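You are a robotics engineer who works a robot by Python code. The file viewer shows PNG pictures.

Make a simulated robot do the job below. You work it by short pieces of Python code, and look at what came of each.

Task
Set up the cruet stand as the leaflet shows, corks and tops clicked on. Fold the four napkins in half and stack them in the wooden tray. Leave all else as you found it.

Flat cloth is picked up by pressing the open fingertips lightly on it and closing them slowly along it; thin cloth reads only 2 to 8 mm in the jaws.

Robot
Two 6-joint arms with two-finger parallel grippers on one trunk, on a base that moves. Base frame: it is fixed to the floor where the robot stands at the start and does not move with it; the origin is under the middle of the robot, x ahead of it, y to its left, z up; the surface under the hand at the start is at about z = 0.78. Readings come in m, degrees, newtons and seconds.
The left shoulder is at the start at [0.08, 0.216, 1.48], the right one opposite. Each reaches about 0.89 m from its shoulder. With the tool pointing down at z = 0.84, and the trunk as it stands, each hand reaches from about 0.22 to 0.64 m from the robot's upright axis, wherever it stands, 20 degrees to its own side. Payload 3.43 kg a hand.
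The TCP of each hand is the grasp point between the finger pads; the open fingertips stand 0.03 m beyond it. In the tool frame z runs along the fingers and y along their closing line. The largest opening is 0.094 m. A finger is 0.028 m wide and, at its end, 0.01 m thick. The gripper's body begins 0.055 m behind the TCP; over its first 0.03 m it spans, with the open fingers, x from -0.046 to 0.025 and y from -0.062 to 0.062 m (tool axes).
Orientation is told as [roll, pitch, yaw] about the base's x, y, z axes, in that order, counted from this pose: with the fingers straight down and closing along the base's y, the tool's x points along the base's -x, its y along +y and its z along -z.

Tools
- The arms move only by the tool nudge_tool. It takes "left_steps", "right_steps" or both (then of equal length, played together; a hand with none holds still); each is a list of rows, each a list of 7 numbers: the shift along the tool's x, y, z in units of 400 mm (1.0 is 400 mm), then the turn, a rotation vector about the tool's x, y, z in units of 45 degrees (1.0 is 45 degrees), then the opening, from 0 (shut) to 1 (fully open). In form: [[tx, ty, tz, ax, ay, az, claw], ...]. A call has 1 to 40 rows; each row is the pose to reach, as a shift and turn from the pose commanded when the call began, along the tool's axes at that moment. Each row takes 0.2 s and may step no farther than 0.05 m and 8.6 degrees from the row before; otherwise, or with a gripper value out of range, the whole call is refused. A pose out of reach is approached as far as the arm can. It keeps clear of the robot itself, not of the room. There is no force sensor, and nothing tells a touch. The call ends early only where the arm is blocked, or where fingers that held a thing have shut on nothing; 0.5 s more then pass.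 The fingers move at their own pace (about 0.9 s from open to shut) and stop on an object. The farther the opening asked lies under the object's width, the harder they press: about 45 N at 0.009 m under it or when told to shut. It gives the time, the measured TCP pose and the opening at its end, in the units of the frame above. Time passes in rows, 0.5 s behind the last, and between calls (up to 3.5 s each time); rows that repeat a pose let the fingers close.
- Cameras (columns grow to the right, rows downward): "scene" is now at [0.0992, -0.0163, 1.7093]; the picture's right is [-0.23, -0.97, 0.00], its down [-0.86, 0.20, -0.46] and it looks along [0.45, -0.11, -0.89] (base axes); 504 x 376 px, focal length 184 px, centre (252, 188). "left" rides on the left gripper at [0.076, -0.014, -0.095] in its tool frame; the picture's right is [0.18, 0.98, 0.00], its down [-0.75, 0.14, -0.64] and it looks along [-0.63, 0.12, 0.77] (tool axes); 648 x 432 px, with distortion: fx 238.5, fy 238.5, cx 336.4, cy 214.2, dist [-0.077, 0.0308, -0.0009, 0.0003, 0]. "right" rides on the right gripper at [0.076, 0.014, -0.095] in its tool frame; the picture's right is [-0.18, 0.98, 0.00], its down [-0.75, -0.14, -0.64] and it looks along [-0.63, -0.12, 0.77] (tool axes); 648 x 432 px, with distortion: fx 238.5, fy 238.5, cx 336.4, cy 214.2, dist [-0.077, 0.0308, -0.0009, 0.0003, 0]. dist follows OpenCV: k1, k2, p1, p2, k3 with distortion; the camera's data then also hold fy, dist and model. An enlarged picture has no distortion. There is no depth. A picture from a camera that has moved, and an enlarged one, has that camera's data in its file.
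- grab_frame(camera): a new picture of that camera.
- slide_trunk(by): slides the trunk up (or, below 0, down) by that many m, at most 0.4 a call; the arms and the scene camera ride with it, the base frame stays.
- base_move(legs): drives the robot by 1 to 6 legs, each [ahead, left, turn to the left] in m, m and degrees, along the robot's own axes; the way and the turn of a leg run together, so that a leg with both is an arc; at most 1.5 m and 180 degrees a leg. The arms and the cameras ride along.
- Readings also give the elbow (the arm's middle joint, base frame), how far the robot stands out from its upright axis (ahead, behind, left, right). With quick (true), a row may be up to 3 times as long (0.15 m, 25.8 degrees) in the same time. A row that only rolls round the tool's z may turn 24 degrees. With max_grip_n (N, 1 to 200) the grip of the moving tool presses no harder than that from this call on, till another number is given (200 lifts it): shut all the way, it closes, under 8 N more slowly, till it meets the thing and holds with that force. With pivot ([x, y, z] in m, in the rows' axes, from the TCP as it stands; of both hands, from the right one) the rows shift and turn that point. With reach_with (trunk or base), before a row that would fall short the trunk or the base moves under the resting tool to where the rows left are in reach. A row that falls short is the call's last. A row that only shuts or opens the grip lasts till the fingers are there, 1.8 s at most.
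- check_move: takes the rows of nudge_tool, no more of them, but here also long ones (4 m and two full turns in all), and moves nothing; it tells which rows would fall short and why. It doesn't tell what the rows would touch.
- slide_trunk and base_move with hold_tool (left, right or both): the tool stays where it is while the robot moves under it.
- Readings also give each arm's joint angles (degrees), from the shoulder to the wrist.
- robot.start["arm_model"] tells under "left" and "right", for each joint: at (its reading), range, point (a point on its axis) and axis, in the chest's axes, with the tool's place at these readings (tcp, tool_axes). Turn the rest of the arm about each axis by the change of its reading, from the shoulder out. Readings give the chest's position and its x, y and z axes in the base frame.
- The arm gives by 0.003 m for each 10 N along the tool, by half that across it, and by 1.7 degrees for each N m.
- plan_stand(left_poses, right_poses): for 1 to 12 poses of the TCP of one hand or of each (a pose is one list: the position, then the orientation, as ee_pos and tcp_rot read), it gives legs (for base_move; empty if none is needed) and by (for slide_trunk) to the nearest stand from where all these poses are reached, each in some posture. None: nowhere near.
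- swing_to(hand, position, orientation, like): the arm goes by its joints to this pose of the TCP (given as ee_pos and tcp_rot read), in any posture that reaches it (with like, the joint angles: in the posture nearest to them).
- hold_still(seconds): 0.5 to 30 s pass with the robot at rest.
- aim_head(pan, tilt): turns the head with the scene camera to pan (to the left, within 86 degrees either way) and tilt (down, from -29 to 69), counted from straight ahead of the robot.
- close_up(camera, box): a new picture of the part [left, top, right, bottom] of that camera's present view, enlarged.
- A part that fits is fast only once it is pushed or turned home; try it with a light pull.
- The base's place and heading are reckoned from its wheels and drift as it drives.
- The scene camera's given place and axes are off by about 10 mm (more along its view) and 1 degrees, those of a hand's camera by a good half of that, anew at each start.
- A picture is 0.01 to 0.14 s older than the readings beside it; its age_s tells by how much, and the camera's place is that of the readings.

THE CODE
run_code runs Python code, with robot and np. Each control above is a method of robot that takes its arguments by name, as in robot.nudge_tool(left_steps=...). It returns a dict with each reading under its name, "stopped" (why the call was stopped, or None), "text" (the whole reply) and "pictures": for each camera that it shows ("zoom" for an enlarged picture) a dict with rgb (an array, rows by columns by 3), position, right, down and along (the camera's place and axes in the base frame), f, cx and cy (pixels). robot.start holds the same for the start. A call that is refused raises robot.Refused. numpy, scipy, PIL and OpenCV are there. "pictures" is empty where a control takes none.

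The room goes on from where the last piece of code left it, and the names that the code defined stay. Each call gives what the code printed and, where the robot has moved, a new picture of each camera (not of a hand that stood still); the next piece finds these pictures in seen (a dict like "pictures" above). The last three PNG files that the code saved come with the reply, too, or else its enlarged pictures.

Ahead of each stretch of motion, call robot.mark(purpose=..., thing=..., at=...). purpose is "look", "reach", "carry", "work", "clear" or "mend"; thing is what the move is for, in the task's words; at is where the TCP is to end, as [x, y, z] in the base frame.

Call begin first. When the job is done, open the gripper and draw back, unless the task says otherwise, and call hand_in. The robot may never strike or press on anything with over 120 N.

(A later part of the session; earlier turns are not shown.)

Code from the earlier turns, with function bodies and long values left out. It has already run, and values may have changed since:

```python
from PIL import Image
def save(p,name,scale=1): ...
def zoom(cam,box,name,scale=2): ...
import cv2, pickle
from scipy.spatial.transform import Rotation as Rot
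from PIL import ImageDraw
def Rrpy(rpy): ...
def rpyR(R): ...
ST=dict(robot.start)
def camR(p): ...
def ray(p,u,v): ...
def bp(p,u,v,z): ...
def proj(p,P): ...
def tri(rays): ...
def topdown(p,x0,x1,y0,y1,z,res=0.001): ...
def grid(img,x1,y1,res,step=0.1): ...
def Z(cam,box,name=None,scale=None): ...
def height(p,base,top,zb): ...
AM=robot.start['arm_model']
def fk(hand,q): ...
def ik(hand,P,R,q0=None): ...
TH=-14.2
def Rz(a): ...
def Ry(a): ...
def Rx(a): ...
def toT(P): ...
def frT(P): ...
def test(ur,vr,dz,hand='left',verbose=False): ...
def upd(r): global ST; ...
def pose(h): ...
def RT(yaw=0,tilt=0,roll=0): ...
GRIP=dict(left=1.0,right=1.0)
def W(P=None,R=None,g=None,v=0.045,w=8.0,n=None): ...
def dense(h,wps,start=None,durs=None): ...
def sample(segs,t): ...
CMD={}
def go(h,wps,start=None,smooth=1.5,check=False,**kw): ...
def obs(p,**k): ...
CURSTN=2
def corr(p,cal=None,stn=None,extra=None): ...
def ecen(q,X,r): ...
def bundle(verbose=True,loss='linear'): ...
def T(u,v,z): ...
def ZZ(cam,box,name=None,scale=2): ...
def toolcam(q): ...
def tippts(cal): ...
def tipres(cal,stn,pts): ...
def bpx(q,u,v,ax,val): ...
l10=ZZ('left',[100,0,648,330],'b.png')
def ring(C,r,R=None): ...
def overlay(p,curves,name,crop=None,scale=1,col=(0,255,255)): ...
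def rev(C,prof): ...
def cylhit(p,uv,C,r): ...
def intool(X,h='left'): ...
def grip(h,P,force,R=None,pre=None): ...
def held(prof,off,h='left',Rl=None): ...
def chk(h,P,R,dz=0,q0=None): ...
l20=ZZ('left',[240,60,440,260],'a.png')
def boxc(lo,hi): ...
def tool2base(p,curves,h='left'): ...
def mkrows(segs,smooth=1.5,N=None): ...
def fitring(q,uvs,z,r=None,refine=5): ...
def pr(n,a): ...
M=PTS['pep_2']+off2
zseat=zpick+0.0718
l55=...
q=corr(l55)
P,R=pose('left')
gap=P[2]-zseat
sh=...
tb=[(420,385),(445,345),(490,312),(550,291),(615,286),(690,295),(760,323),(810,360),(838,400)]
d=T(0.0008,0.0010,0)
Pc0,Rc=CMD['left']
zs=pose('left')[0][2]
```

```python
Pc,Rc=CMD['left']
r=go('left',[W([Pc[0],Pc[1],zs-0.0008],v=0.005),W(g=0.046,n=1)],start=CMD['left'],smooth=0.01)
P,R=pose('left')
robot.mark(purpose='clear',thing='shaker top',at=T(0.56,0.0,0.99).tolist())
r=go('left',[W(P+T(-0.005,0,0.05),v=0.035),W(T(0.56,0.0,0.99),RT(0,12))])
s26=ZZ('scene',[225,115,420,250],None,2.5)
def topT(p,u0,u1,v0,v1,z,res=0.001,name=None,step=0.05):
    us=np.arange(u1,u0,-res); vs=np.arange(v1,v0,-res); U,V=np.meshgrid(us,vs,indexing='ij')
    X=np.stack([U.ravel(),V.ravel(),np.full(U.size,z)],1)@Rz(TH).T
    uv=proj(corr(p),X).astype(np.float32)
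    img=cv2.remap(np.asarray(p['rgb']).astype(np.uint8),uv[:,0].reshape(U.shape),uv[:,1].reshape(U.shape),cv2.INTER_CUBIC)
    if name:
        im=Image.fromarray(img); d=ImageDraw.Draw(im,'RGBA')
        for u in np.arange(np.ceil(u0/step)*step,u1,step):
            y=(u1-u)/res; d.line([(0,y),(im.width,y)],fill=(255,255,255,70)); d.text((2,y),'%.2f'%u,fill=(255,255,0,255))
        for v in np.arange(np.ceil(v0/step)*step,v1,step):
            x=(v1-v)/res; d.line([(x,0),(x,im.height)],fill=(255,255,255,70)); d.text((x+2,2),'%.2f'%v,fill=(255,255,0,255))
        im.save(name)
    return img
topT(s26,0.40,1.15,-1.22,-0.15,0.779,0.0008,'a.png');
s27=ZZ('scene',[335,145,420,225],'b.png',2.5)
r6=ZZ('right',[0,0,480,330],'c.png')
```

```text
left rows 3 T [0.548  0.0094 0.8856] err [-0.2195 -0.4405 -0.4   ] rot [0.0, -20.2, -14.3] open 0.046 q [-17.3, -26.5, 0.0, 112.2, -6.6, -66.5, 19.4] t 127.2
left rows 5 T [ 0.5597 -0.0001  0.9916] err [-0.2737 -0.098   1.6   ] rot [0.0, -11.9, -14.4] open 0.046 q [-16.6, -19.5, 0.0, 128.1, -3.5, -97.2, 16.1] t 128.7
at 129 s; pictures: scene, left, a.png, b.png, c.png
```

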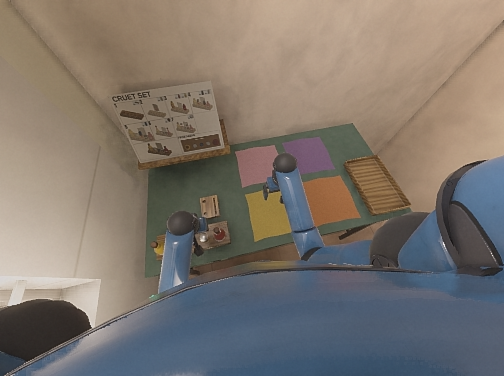

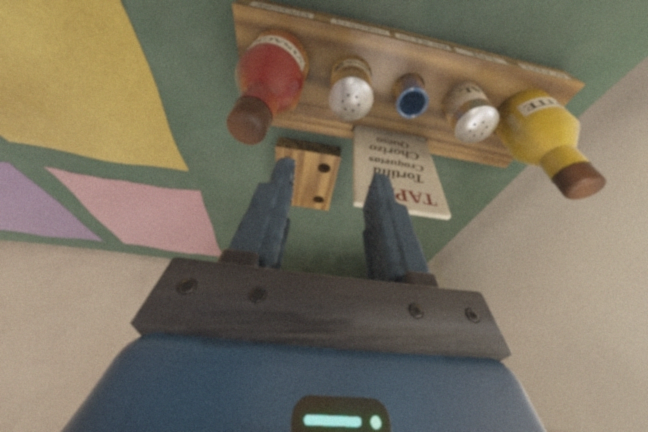

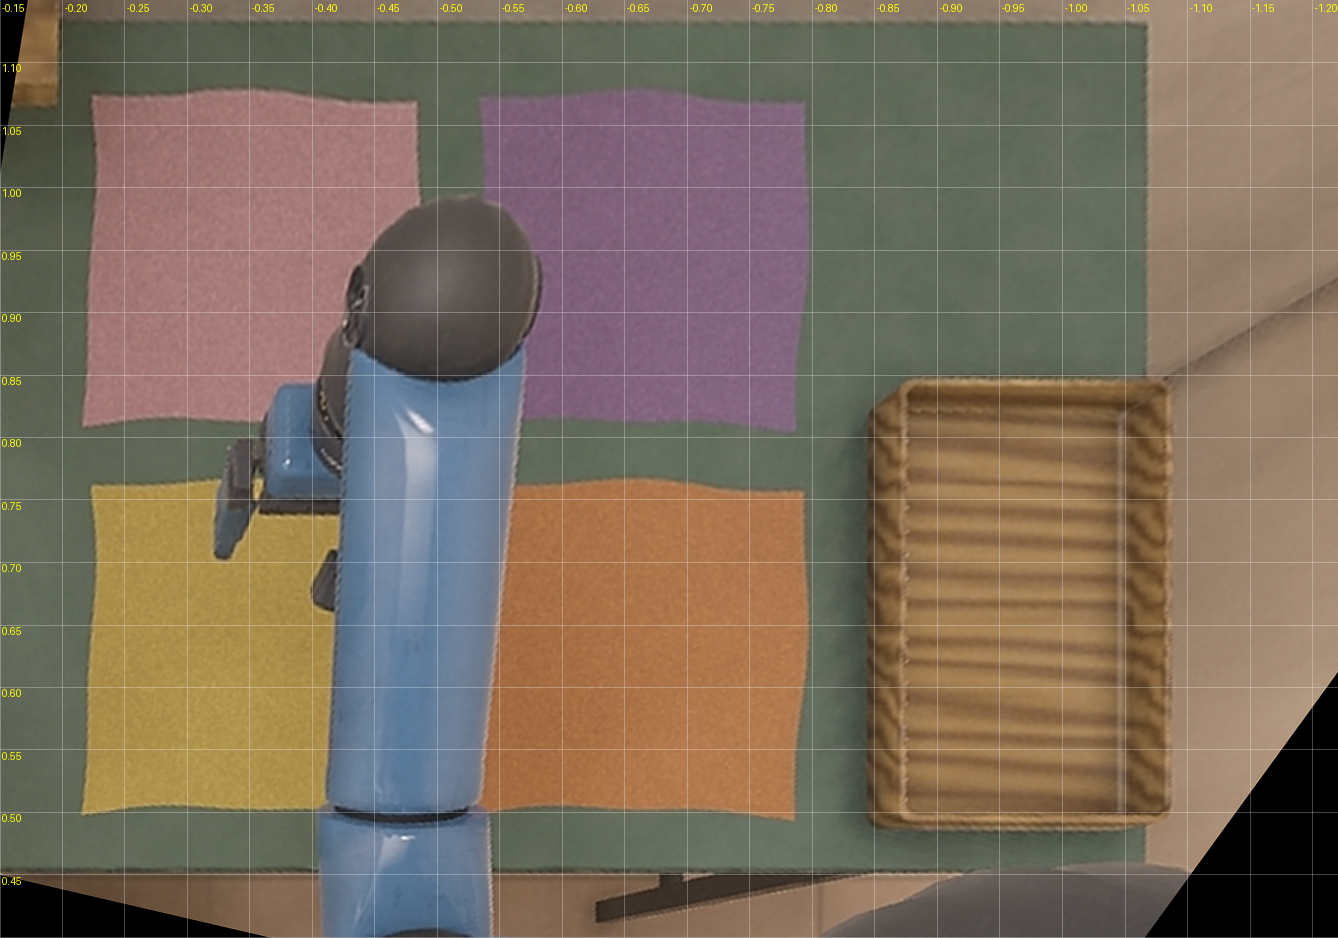

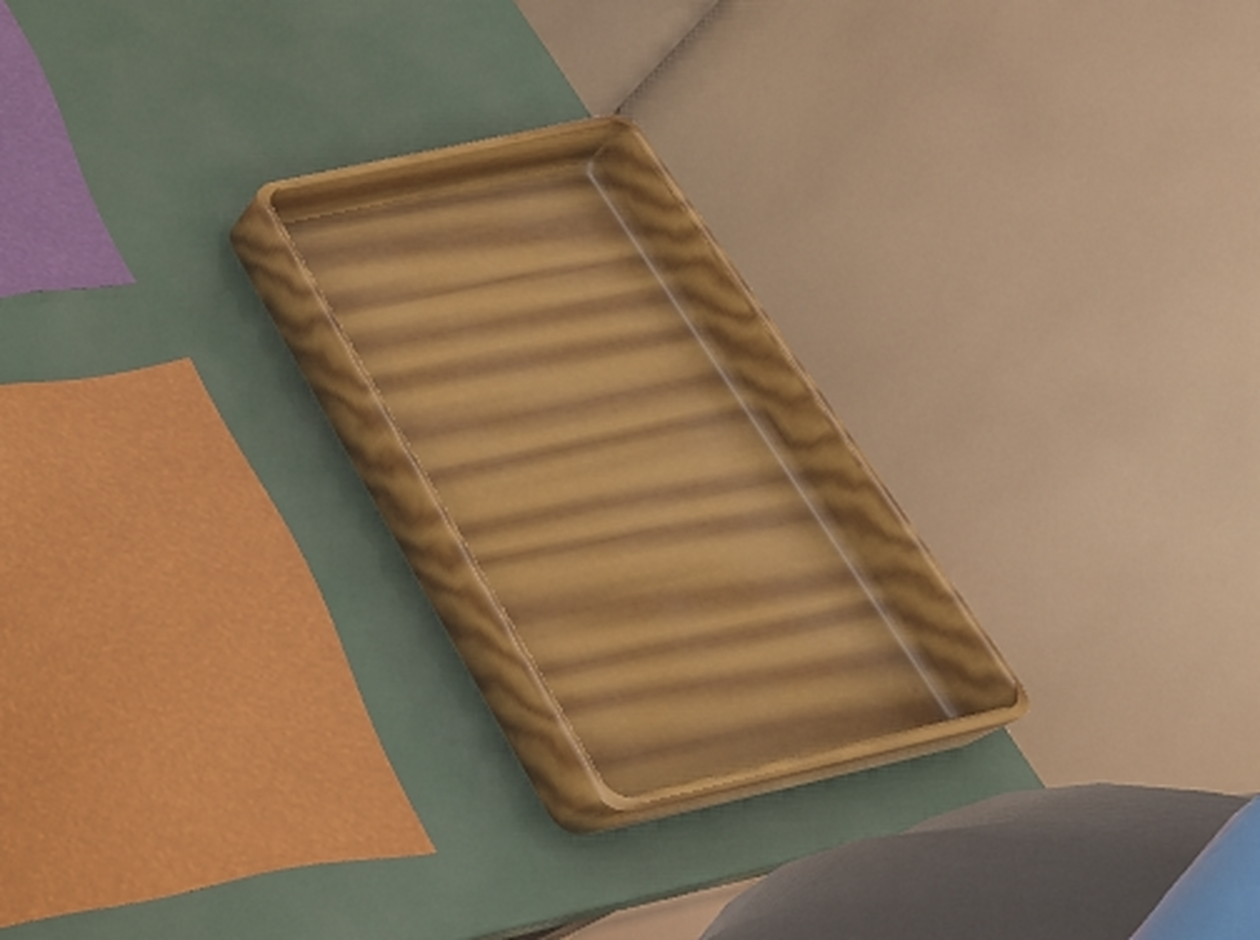

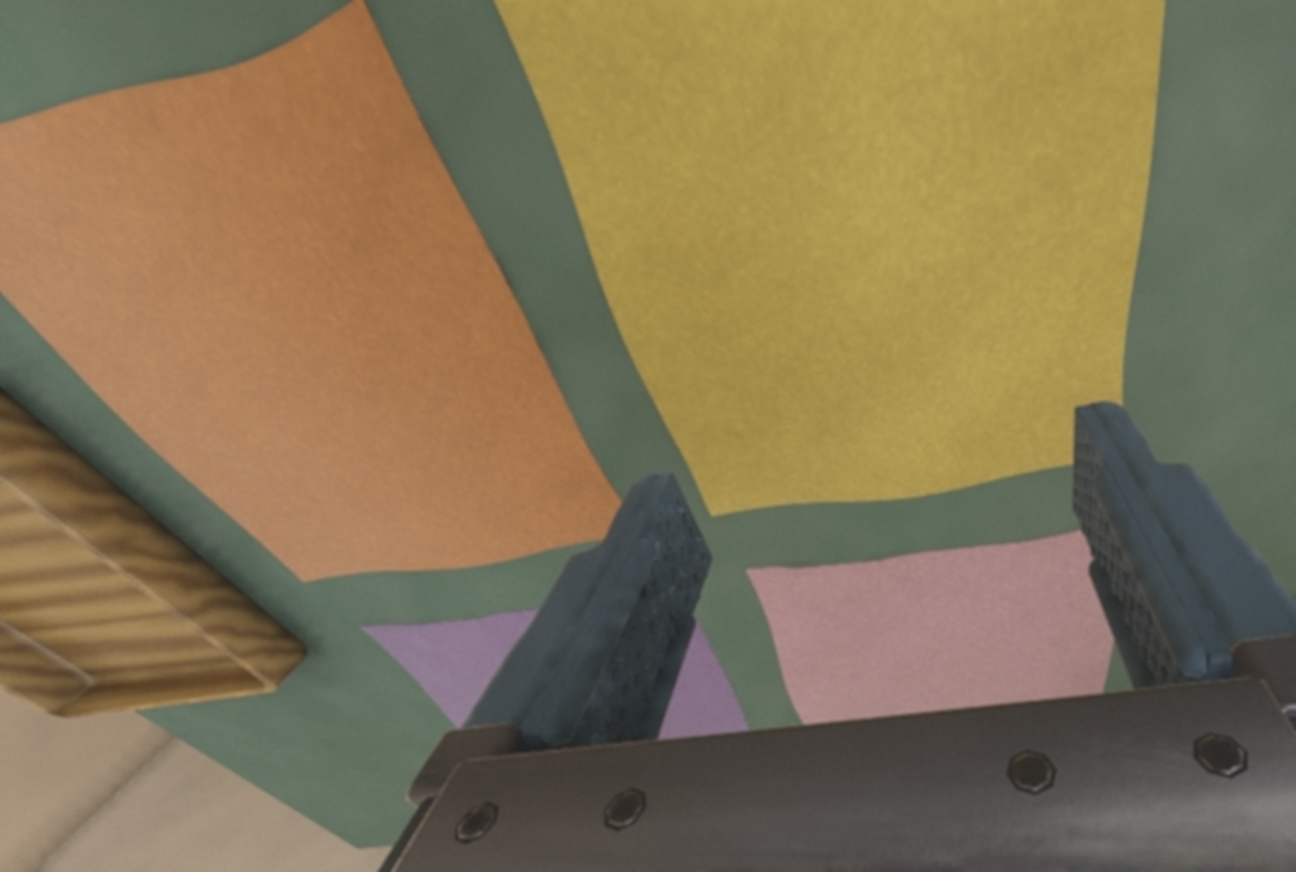

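```python
TIP=0.034
CORR=np.zeros(3)   # table frame as seen now: shift u, v and turn
def Tw(u,v,z): return frT(Rz(CORR[2])@np.array([u,v,z])+[CORR[0],CORR[1],0])
def pairpose(x):
    u,v,z,phi,lam,a=x[:6]; e=Rz(TH+CORR[2]+phi)@[1,0,0]; L=Rot.from_rotvec(e*np.radians(lam)).as_matrix(); C=Tw(u,v,z)
    out={}
    for h,s,yw in (('left',1,phi-180),('right',-1,phi)):
        R=L@RT(yw+CORR[2]); out[h]=(C+s*a*e-TIP*R[:,2],R)
    return out
def segd(a,b,c,d):
    s=np.linspace(0,1,15)[:,None]; A=a+(b-a)*s; B=c+(d-c)*s; return np.min(np.linalg.norm(A[:,None]-B[None],axis=2))
def simpair(x,ur,vr,hd,dz,q0=None):
    C=T(ur,vr,1.48+dz); Rc=Rz(TH+hd); res={}; pts={}
    for h,(P,R) in pairpose(x).items():
        Pl=Rc.T@(P-C); Rl=Rc.T@R; sh=np.array(AM[h]['point'][1]); w=Pl-0.205*Rl[:,2]-sh; az=np.degrees(np.arctan2(w[1],w[0])); yw=rpyR(Rl)[2]
        sg=1 if h=='left' else -1; q7=(yw-az+180)%360-180
        q,e,m=ik(h,Pl,Rl,[sg*az,15,0,75,0,-85,sg*q7]); res[h]=(np.round(q).astype(int).tolist(),round(e*1000,1),round(m,1)); p=fk(h,q); pts[h]=(p[2][3],p[2][5],p[0])
    d=min(segd(pts['left'][i],pts['left'][i+1],pts['right'][j],pts['right'][j+1]) for i in (0,1) for j in (0,1))
    return res,round(d,3),[round(pts[h][0][2]+1.48+dz,2) for h in pts]
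print('yellow pick'); 
for z in (0.779,0.93): print(simpair([0.632,-0.352,z,90,0,0.095],0.22,-0.15,-0.6,0))
print('far pick')
for dz in (-0.2,-0.24,-0.28): print(dz,simpair([0.942,-0.352,0.779,90,0,0.095],0.23,-0.352,0,dz))
for vr,hd in ((-0.72,-40),(-0.76,-35),(-0.78,-30),(-0.72,-30)):
    print('tray',vr,hd)
    for x in ([0.655,-0.88,0.935,0,0,0.095],[0.655,-1.03,0.93,0,-10,0.095],[0.655,-1.0,0.88,0,-25,0.095],[0.655,-0.915,0.80,0,-38,0.095]): print('  ',simpair(x,0.22,vr,hd,0))
```

```text
yellow pick
({'left': ([-44, 23, 0, 47, 0, -70, -46], 0.0, np.float64(44.8)), 'right': ([13, 1, 0, 78, 0, -78, -104], 0.0, np.float64(36.6))}, np.float64(0.185), [np.float64(1.16), np.float64(1.12)])
({'left': ([-44, 17, 0, 84, 0, -101, -46], 0.0, np.float64(14.0)), 'right': ([13, -1, 0, 107, 0, -106, -104], 0.0, np.float64(9.0))}, np.float64(0.185), [np.float64(1.14), np.float64(1.12)])
far pick
-0.2 ({'left': ([-11, 62, 0, 12, 0, -73, -79], 8.1, np.float64(10.5)), 'right': ([-11, 62, 0, 12, 0, -73, -79], 8.0, np.float64(10.5))}, np.float64(0.192), [np.float64(1.14), np.float64(1.14)])
-0.24 ({'left': ([-11, 60, 0, 23, 0, -83, -79], 0.0, np.float64(21.2)), 'right': ([-11, 60, 0, 23, 0, -83, -79], 0.0, np.float64(21.5))}, np.float64(0.19), [np.float64(1.09), np.float64(1.09)])
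-0.28 ({'left': ([-11, 57, 0, 37, 0, -94, -79], 0.0, np.float64(21.3)), 'right': ([-11, 57, 0, 37, 0, -94, -79], 0.0, np.float64(21.3))}, np.float64(0.19), [np.float64(1.03), np.float64(1.03)])
tray -0.72 -40
   ({'left': ([0, 12, 0, 92, 0, -104, -140], 0.0, np.float64(11.1)), 'right': ([-48, 11, 0, 94, 0, -104, 8], 0.0, np.float64(10.6))}, np.float64(0.122), [np.float64(1.13), np.float64(1.13)])
   ({'left': ([-9, 25, 0, 72, 7, -89, -131], 0.0, np.float64(26.2)), 'right': ([-33, 11, 0, 92, -10, -101, -9], 0.0, np.float64(13.5))}, np.float64(0.144), [np.float64(1.17), np.float64(1.13)])
   ({'left': ([-2, 14, 0, 75, 19, -73, -141], 0.0, np.float64(30.5)), 'right': ([-45, 10, 0, 80, -25, -93, 4], 0.0, np.float64(22.3))}, np.float64(0.127), [np.float64(1.14), np.float64(1.13)])
   ({'left': ([14, 7, 0, 65, 40, -60, -171], 0.0, np.float64(0.9)), 'right': ([-62, 25, 0, 38, -35, -81, 33], 0.0, np.float64(33.9))}, np.float64(0.111), [np.float64(1.12), np.float64(1.17)])
tray -0.76 -35
   ({'left': ([-1, 11, 0, 93, 0, -104, -144], 0.0, np.float64(10.8)), 'right': ([-49, 9, 0, 96, 0, -105, 14], 0.0, np.float64(10.2))}, np.float64(0.113), [np.float64(1.13), np.float64(1.13)])
   ({'left': ([-12, 23, 0, 74, 7, -90, -133], 0.0, np.float64(24.9)), 'right': ([-34, 7, 0, 97, -10, -104, -3], 0.0, np.float64(11.5))}, np.float64(0.138), [np.float64(1.16), np.float64(1.13)])
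   ({'left': ([-3, 13, 0, 77, 20, -74, -144], 0.0, np.float64(27.6)), 'right': ([-47, 8, 0, 83, -25, -96, 10], 0.0, np.float64(18.9))}, np.float64(0.12), [np.float64(1.14), np.float64(1.13)])
   ({'left': ([13, 7, 0, 65, 40, -62, -174], 0.0, np.float64(-2.4)), 'right': ([-63, 25, 0, 37, -33, -84, 38], 0.0, np.float64(31.1))}, np.float64(0.104), [np.float64(1.12), np.float64(1.17)])
tray -0.78 -30
   ({'left': ([-5, 12, 0, 91, 0, -104, -145], 0.0, np.float64(11.2)), 'right': ([-48, 7, 0, 98, 0, -105, 19], 0.0, np.float64(9.6))}, np.float64(0.109), [np.float64(1.13), np.float64(1.13)])
   ({'left': ([-15, 24, 0, 73, 7, -90, -134], 0.0, np.float64(25.3)), 'right': ([-33, 4, 0, 101, -10, -105, 0], 0.0, np.float64(10.2))}, np.float64(0.135), [np.float64(1.16), np.float64(1.12)])
   ({'left': ([-7, 14, 0, 75, 21, -75, -146], 0.0, np.float64(26.0)), 'right': ([-46, 6, 0, 86, -24, -98, 14], 0.0, np.float64(16.7))}, np.float64(0.116), [np.float64(1.14), np.float64(1.12)])
   ({'left': ([9, 8, 0, 62, 41, -62, -176], 0.0, np.float64(-3.8)), 'right': ([-62, 24, 0, 40, -31, -87, 41], 0.0, np.float64(28.4))}, np.float64(0.103), [np.float64(1.13), np.float64(1.16)])
tray -0.72 -30
   ({'left': ([-11, 18, 0, 83, 0, -101, -139], 0.0, np.float64(13.7)), 'right': ([-40, 5, 0, 101, 0, -106, 10], 0.0, np.float64(9.1))}, np.float64(0.125), [np.float64(1.15), np.float64(1.12)])
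   ({'left': ([-20, 33, 0, 59, 6, -84, -131], 0.0, np.float64(31.3)), 'right': ([-24, 4, 0, 100, -10, -103, -9], 0.0, np.float64(11.8))}, np.float64(0.145), [np.float64(1.2), np.float64(1.12)])
   ({'left': ([-13, 21, 0, 65, 19, -69, -141], 0.0, np.float64(30.5)), 'right': ([-37, 4, 0, 88, -25, -95, 6], 0.0, np.float64(20.0))}, np.float64(0.131), [np.float64(1.16), np.float64(1.12)])
   ({'left': ([1, 13, 0, 56, 41, -56, -171], 0.0, np.float64(1.5)), 'right': ([-55, 17, 0, 51, -34, -87, 33], 0.0, np.float64(28.3))}, np.float64(0.12), [np.float64(1.14), np.float64(1.14)])
at 129 s; pictures: none, as the robot has not moved
```

```python
def pairpose(x):
    u,v,z,phi,lam,a=x[:6]; e=Rz(TH+CORR[2]+phi)@[1,0,0]; L=Rot.from_rotvec(e*np.radians(lam)).as_matrix(); C=Tw(u,v,z)
    R=L@RT(phi+CORR[2]); return {h:(C+s*a*e-TIP*R[:,2],R) for h,s in (('left',1),('right',-1))}
print(simpair([0.632,-0.352,0.779,90,0,0.095],0.22,-0.15,-0.6,0))
for vr,hd in ((-0.66,-40),(-0.66,-32),(-0.66,-25),(-0.70,-32)):
    print('tray',vr,hd)
    for x in ([0.655,-0.80,0.935,20,-10,0.095],[0.655,-1.04,0.93,0,-30,0.095],[0.655,-1.0,0.88,0,-35,0.095],[0.655,-0.915,0.80,0,-38,0.095],[0.655,-0.88,0.87,0,-38,0.095]): print('  ',simpair(x,0.22,vr,hd,0))
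save(l10,'a.png'); save(l20,'b.png')
```

```text
({'left': ([-44, 23, 0, 47, 0, -70, 134], 0.0, np.float64(37.7)), 'right': ([13, 1, 0, 78, 0, -78, -104], 0.0, np.float64(36.6))}, np.float64(0.185), [np.float64(1.16), np.float64(1.12)])
tray -0.66 -40
   ({'left': ([10, 1, 0, 105, 6, -98, 52], 0.0, np.float64(16.8)), 'right': ([-51, 10, 0, 94, -10, -102, -11], 0.0, np.float64(12.8))}, np.float64(0.148), [np.float64(1.12), np.float64(1.13)])
   ({'left': ([-9, 24, 0, 68, 21, -70, 45], 0.0, np.float64(45.3)), 'right': ([-34, 10, 0, 88, -30, -94, -9], 0.0, np.float64(21.1))}, np.float64(0.143), [np.float64(1.16), np.float64(1.13)])
   ({'left': ([-4, 18, 0, 66, 28, -61, 35], 0.0, np.float64(53.8)), 'right': ([-42, 11, 0, 76, -35, -88, 3], 0.0, np.float64(26.6))}, np.float64(0.135), [np.float64(1.15), np.float64(1.13)])
   ({'left': ([6, 12, 0, 57, 40, -53, 14], 0.0, np.float64(55.3)), 'right': ([-55, 20, 0, 46, -37, -80, 26], 0.0, np.float64(35.3))}, np.float64(0.128), [np.float64(1.13), np.float64(1.15)])
   ({'left': ([11, 5, 0, 81, 35, -68, 21], 0.0, np.float64(46.6)), 'right': ([-59, 16, 0, 66, -36, -95, 20], 0.0, np.float64(20.2))}, np.float64(0.099), [np.float64(1.12), np.float64(1.14)])
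tray -0.66 -32
   ({'left': ([-1, 6, 0, 99, 6, -97, 54], 0.0, np.float64(17.9)), 'right': ([-46, 6, 0, 99, -10, -104, -9], 0.0, np.float64(11.2))}, np.float64(0.152), [np.float64(1.12), np.float64(1.12)])
   ({'left': ([-17, 30, 0, 57, 21, -66, 44], 0.0, np.float64(49.3)), 'right': ([-27, 5, 0, 94, -30, -95, -9], 0.0, np.float64(19.6))}, np.float64(0.145), [np.float64(1.19), np.float64(1.12)])
   ({'left': ([-13, 24, 0, 56, 29, -58, 34], 0.0, np.float64(54.4)), 'right': ([-35, 5, 0, 83, -35, -90, 4], 0.0, np.float64(24.6))}, np.float64(0.139), [np.float64(1.16), np.float64(1.12)])
   ({'left': ([-4, 19, 0, 48, 41, -50, 13], 0.0, np.float64(45.9)), 'right': ([-49, 14, 0, 56, -36, -83, 26], 0.0, np.float64(31.6))}, np.float64(0.135), [np.float64(1.15), np.float64(1.14)])
   ({'left': ([0, 10, 0, 74, 35, -66, 22], 0.0, np.float64(48.8)), 'right': ([-54, 11, 0, 73, -35, -98, 21], 0.0, np.float64(17.2))}, np.float64(0.106), [np.float64(1.13), np.float64(1.13)])
tray -0.66 -25
   ({'left': ([-9, 10, 0, 94, 6, -96, 55], 0.0, np.float64(19.1)), 'right': ([-40, 2, 0, 104, -10, -105, -7], 0.0, np.float64(10.2))}, np.float64(0.154), [np.float64(1.13), np.float64(1.12)])
   ({'left': ([-24, 37, 0, 45, 22, -61, 42], 0.0, np.float64(43.4)), 'right': ([-20, 1, 0, 99, -30, -96, -9], 0.0, np.float64(18.8))}, np.float64(0.147), [np.float64(1.21), np.float64(1.12)])
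   ({'left': ([-20, 31, 0, 45, 30, -54, 32], 0.0, np.float64(43.2)), 'right': ([-29, 1, 0, 88, -35, -92, 4], 0.0, np.float64(23.4))}, np.float64(0.142), [np.float64(1.19), np.float64(1.12)])
   ({'left': ([-11, 26, 0, 36, 44, -46, 10], 0.0, np.float64(33.7)), 'right': ([-44, 9, 0, 62, -36, -86, 26], 0.0, np.float64(29.1))}, np.float64(0.143), [np.float64(1.17), np.float64(1.13)])
   ({'left': ([-8, 14, 0, 68, 35, -64, 22], 0.0, np.float64(50.9)), 'right': ([-49, 7, 0, 78, -35, -100, 22], 0.0, np.float64(15.1))}, np.float64(0.11), [np.float64(1.14), np.float64(1.12)])
tray -0.7 -32
   ({'left': ([5, 3, 0, 103, 7, -98, 49], 0.0, np.float64(16.7)), 'right': ([-51, 7, 0, 97, -10, -104, -3], 0.0, np.float64(10.7))}, np.float64(0.141), [np.float64(1.12), np.float64(1.13)])
   ({'left': ([-14, 24, 0, 67, 22, -70, 43], 0.0, np.float64(44.6)), 'right': ([-33, 5, 0, 94, -30, -98, -4], 0.0, np.float64(16.6))}, np.float64(0.137), [np.float64(1.17), np.float64(1.12)])
   ({'left': ([-9, 19, 0, 65, 29, -62, 32], 0.0, np.float64(52.8)), 'right': ([-41, 6, 0, 82, -35, -94, 9], 0.0, np.float64(21.4))}, np.float64(0.129), [np.float64(1.15), np.float64(1.12)])
   ({'left': ([1, 14, 0, 55, 40, -55, 11], 0.0, np.float64(53.0)), 'right': ([-54, 16, 0, 51, -35, -85, 31], 0.0, np.float64(29.8))}, np.float64(0.124), [np.float64(1.14), np.float64(1.14)])
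   ({'left': ([6, 6, 0, 79, 36, -70, 18], 0.0, np.float64(45.2)), 'right': ([-58, 14, 0, 69, -34, -100, 26], 0.0, np.float64(15.3))}, np.float64(0.092), [np.float64(1.12), np.float64(1.14)])
at 129 s; pictures: a.png, b.png
```

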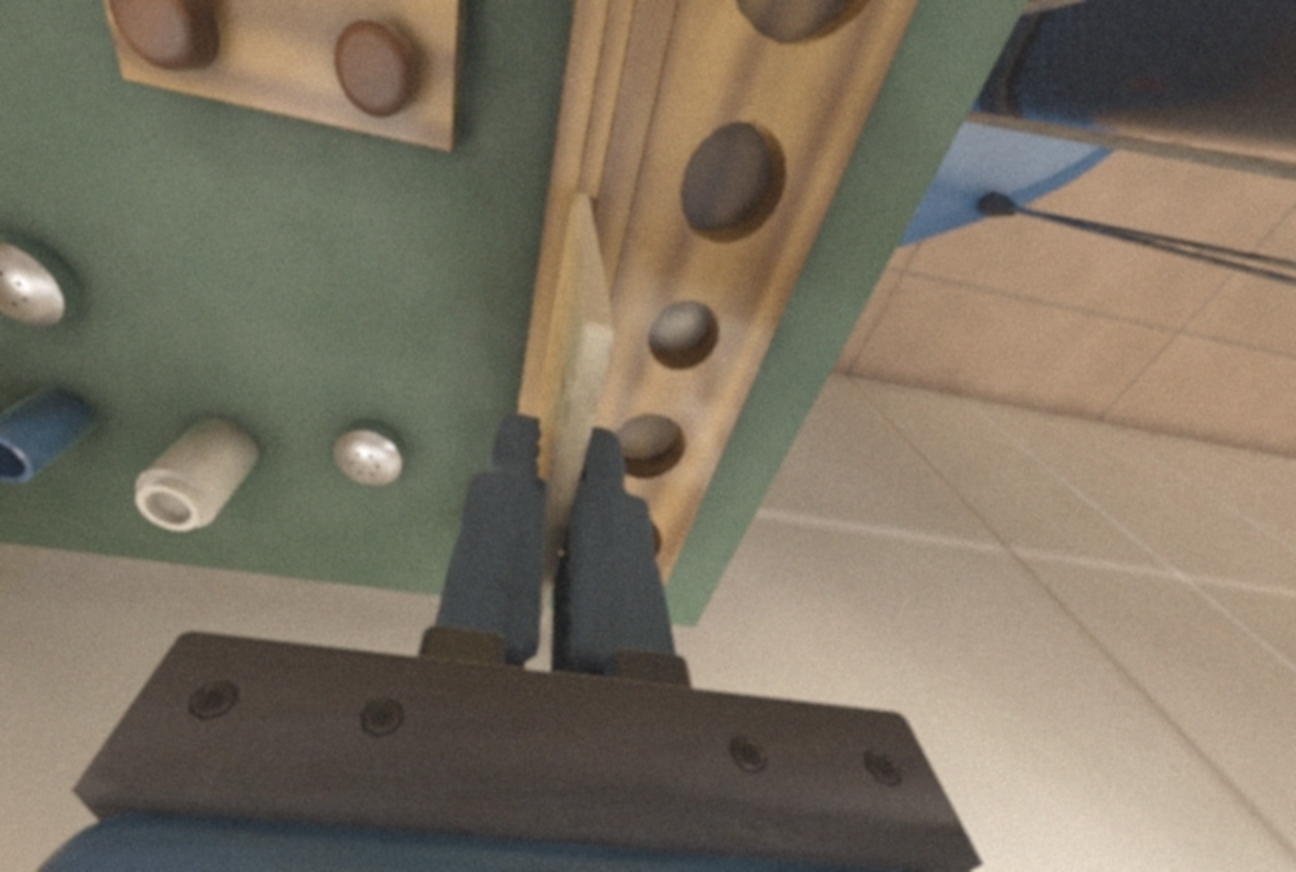

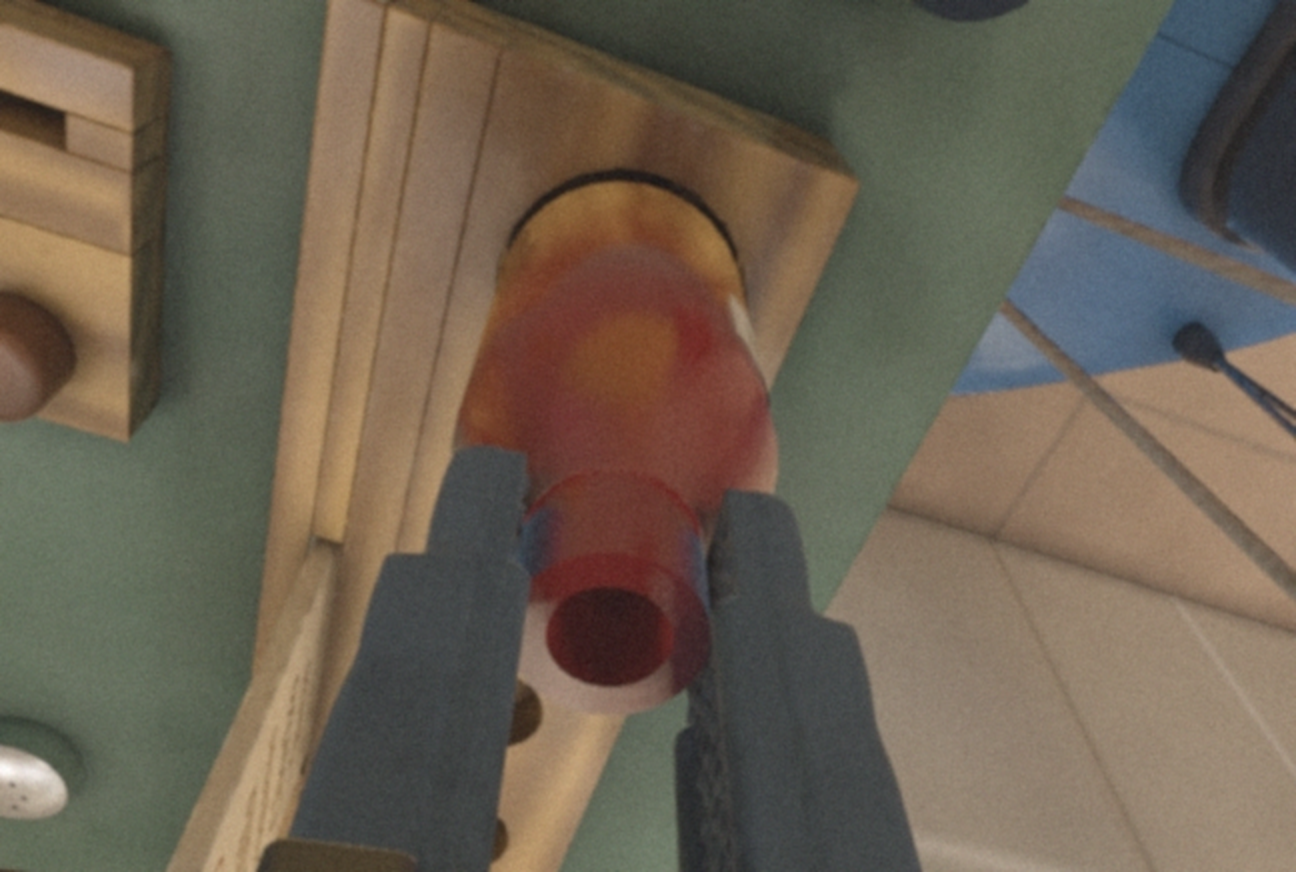

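```python
def send2(rows,poses,check=False,**kw):
    a={h+'_steps':rows[h] for h in rows}
    if check:
        r=robot.check_move(**a); print(len(rows['left']),r['text']); return r
    r=upd(robot.nudge_tool(**a,**kw))
    for h in rows:
        GRIP[h]=rows[h][-1][6]; CMD[h]=poses[h][-1]; P,R=pose(h)
        print(h,len(rows[h]),'T',toT(P),'err',np.round(toT(P-CMD[h][0])*1000,1),'rot',ST[h+'_tcp_rot'],'open',ST[h+'_opening'],'q',ST[h+'_joint angles'])
    print('t',ST['clock'],'chest z',ST['chest position'][2]); return r
def go2(wl,wr,start=None,smooth=1.5,check=False,**kw):
    st=start or {'left':None,'right':None}; w={'left':wl,'right':wr}
    durs=np.max([[s[0] for s in dense(h,w[h],st[h])] for h in w],0); rows={};poses={}
    for h in w: rows[h],poses[h]=mkrows(dense(h,w[h],st[h],durs),smooth)
    return send2(rows,poses,check,**kw)
def PW(x,**k):
    pp=pairpose(x); return W(*pp['left'],**k),W(*pp['right'],**k)
def gopair(ws,**k): return go2([w[0] for w in ws],[w[1] for w in ws],**k)
NY=(0.632,-0.352); A_=0.095
robot.mark(purpose='reach',thing='yellow napkin',at=pairpose([*NY,0.778,90,0,A_])['left'][0].tolist())
ws=[(W(T(0.60,-0.14,0.988),RT(45,4),g=0.055),W(T(0.634,-0.42,0.96),RT(45),g=0.07)),PW([*NY,0.87,90,0,A_],g=0.06),PW([*NY,0.80,90,0,A_]),PW([*NY,0.7845,90,0,A_],v=0.015)]
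rr=gopair(ws,check=True)
if 'every row is in reach' in rr['text']:
    r=gopair(ws,max_grip_n=200)
    s28=ZZ('scene',[225,165,330,250],'a.png',2.5)
```

```text
16 every row is in reach
left 16 T [ 0.6341 -0.2563  0.8172] err [ 2.1  0.7 -1.3] rot [0.1, 0.1, 76.1] open 0.0608 q [-43.5, 23.0, 0.0, 48.0, 0.1, -71.0, 134.3]
right 16 T [ 0.6315 -0.4468  0.818 ] err [-0.5  0.2 -0.5] rot [-0.1, 0.1, 75.7] open 0.0601 q [13.2, 0.3, 0.0, 79.2, -0.1, -79.4, -103.7]
t 132.5 chest z 1.4798
at 132 s; pictures: scene, right, left, a.png
```

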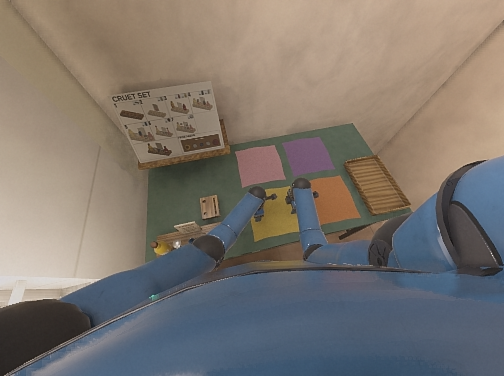

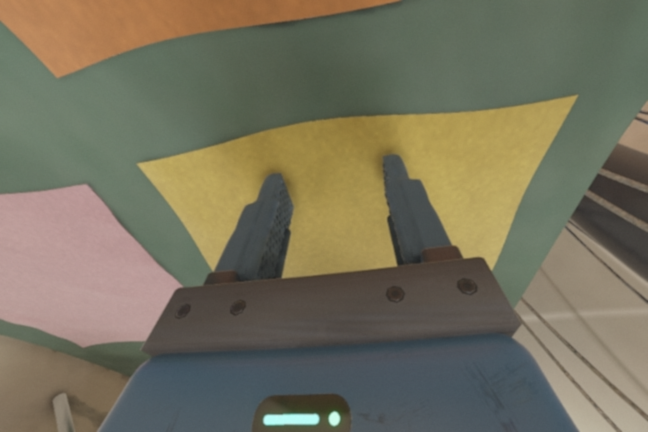

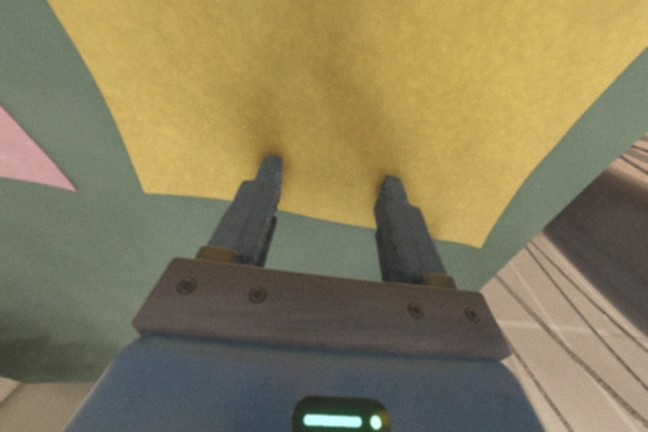

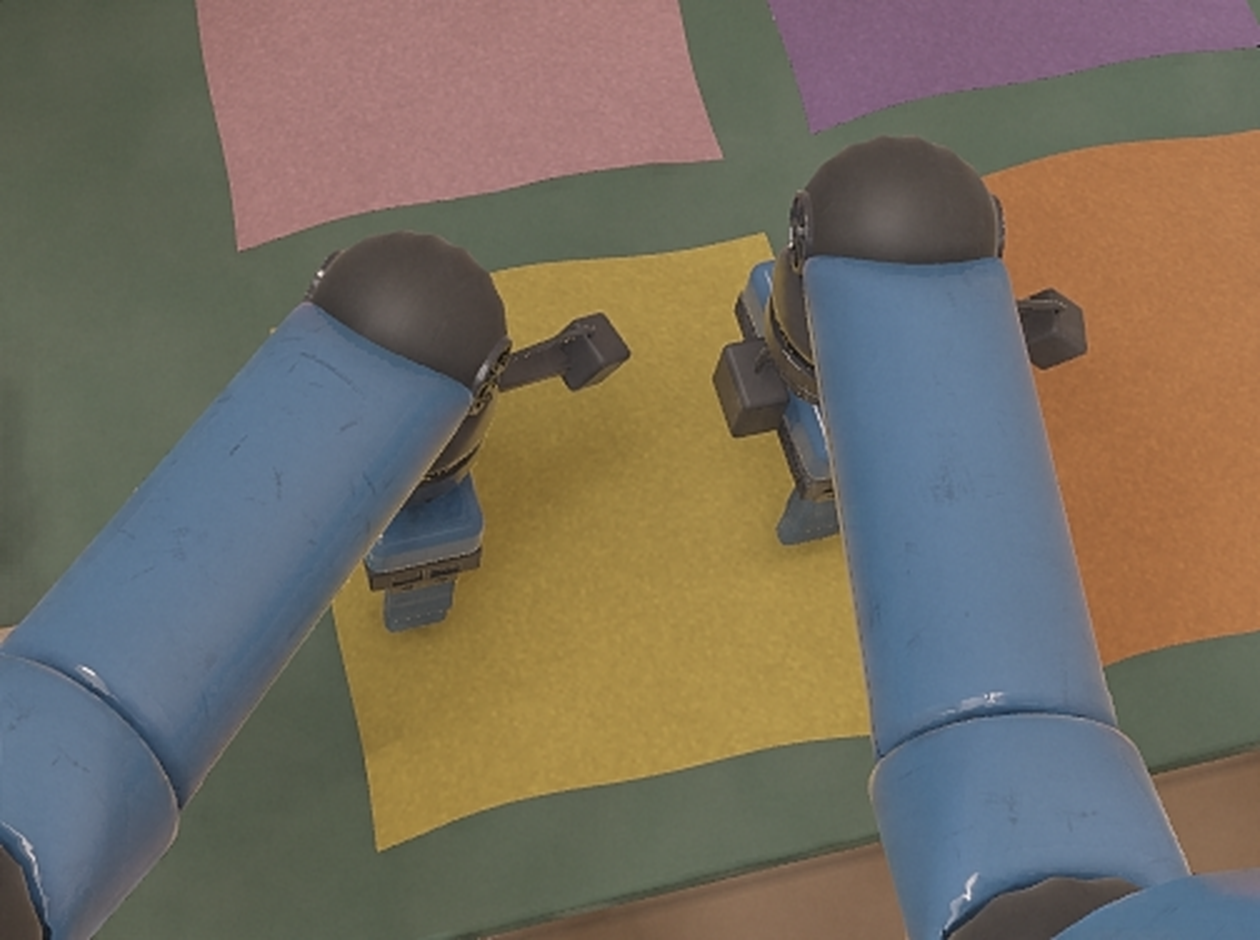

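```python
def SEEN(cam):
    p=dict(robot.grab_frame(camera=cam)['pictures'][cam]); p['cam']=cam; p['stn']=CURSTN; p['st']={k:v for k,v in ST.items() if k not in('pictures','text','arm_model')}; p['rgb']=np.asarray(p['rgb']).astype(np.uint8); return p
pl,pr_=SEEN('left'),SEEN('right')
for p,uvs in ((pl,[(144,193),(481,248)]),(pr_,[(138,164),(577,95)]),(s28,[(378,852),(764,233),(272,329)])):
    X=np.array([toT(bp(corr(p),*uv,0.7795)) for uv in uvs]); print(X, X[:2].mean(0))
topT(pl,0.46,0.80,-0.40,-0.17,0.7795,0.0005,'a.png'); topT(pr_,0.46,0.80,-0.56,-0.35,0.7795,0.0005,'b.png');
```

```text
[[ 0.7605 -0.2248  0.7795]
 [ 0.4994 -0.2172  0.7795]] [ 0.63   -0.221   0.7795]
[[ 0.7596 -0.4812  0.7795]
 [ 0.4994 -0.4749  0.7795]] [ 0.6295 -0.4781  0.7795]
[[ 0.4979 -0.2157  0.7795]
 [ 0.7567 -0.4822  0.7795]
 [ 0.761  -0.2236  0.7795]] [ 0.6273 -0.349   0.7795]
at 132 s; pictures: a.png, b.png
```

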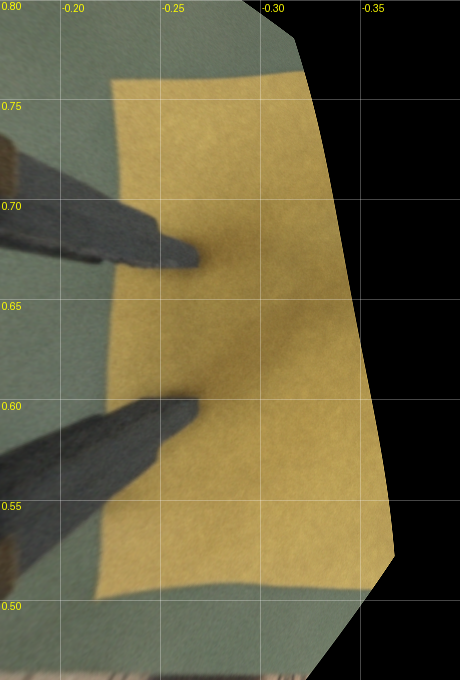

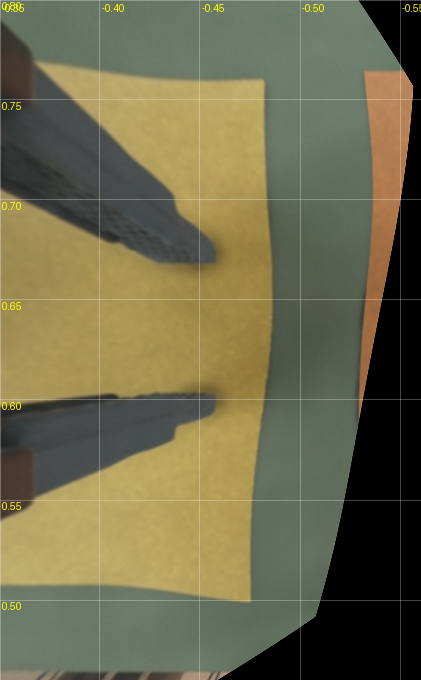

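```python
NY=(0.631,-0.352)
robot.mark(purpose='work',thing='yellow napkin',at=pairpose([*NY,0.778,90,0,A_])['left'][0].tolist())
r=gopair([PW([*NY,0.7768,90,0,A_],v=0.004)],smooth=0.5)
def closerows(g0,n=8):
    return [[0,0,0,0,0,0,float(max(0,g0*(1-(i+1)/n))/0.094)] for i in range(n)]
el=pose('left')[0][2]-CMD['left'][0][2]; er=pose('right')[0][2]-CMD['right'][0][2]; print(el,er)
```

```text
left 3 T [ 0.6306 -0.2572  0.8118] err [-0.4 -0.2  1. ] rot [-0.1, 0.1, 75.7] open 0.0569 q [-44.0, 23.0, 0.0, 47.0, 0.0, -69.8, 134.4]
right 3 T [ 0.6319 -0.4471  0.8113] err [ 0.9 -0.1  0.5] rot [-0.1, 0.1, 75.7] open 0.0601 q [13.2, 0.7, 0.0, 77.5, -0.1, -78.1, -103.7]
t 133.8 chest z 1.4798
0.0009999999999997788 0.0004999999999998339
at 134 s; pictures: scene, right, left
```

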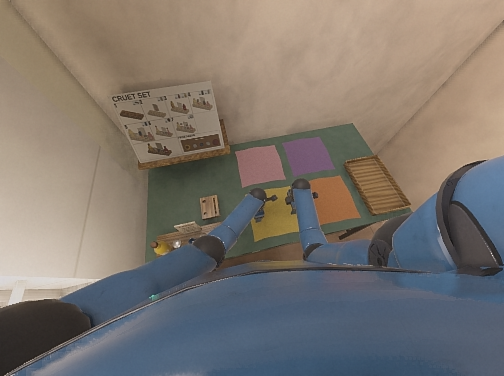

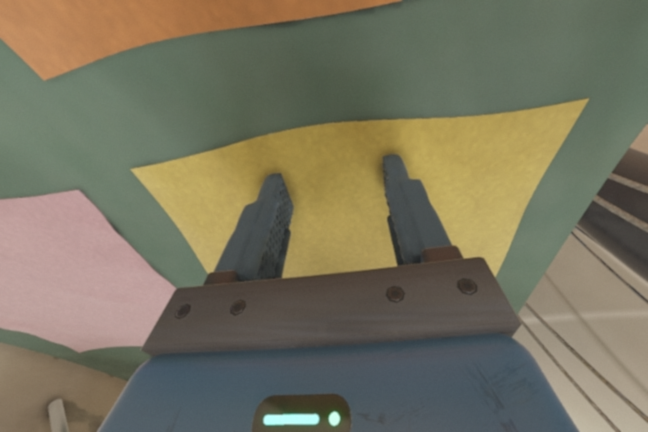

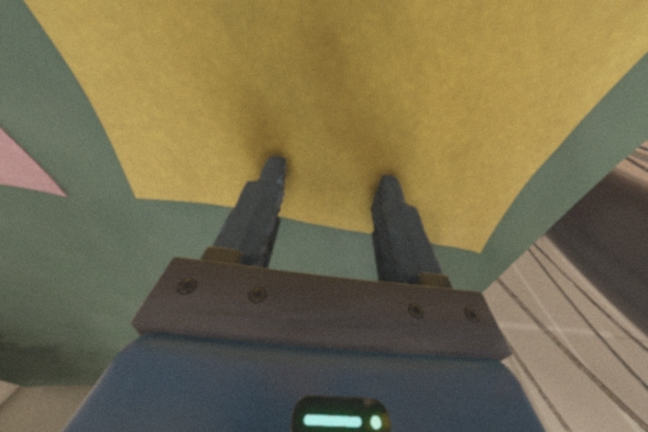

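```python
def pinch(dzl,dzr,n=8,hold=1):
    rows={};poses={}
    for h,dz in (('left',dzl),('right',dzr)):
        g0=ST[h+'_opening']; P,R=CMD[h]; sh=list(R.T@np.array([0,0,-dz])/0.4)
        gs=[GRIP[h]]+[max(0,g0*(1-(i+1)/n))/0.094 for i in range(n)]+[0.0]*hold
        rows[h]=[[float(x) for x in sh+[0,0,0,g]] for g in gs]; poses[h]=[(P-[0,0,dz],R)]
    return send2(rows,poses)
r=pinch(0.0015,0.002)
l60=ZZ('left',[150,40,520,290],'a.png'); r60=ZZ('right',[150,40,520,290],'b.png'); s29=ZZ('scene',[235,175,320,245],'c.png',2.5)
```

```text
left 10 T [ 0.6297 -0.2577  0.8118] err [-1.3 -0.7  2.5] rot [-0.1, 0.2, 75.7] open 0.002 q [-44.0, 23.2, 0.0, 46.5, 0.1, -69.6, 134.4]
right 10 T [ 0.631  -0.4465  0.8111] err [0.  0.5 2.3] rot [0.2, -0.2, 75.8] open 0.0023 q [13.3, 0.9, 0.0, 77.0, 0.1, -78.3, -103.8]
t 142.6 chest z 1.4798
at 143 s; pictures: scene, right, left, a.png, b.png, c.png
```

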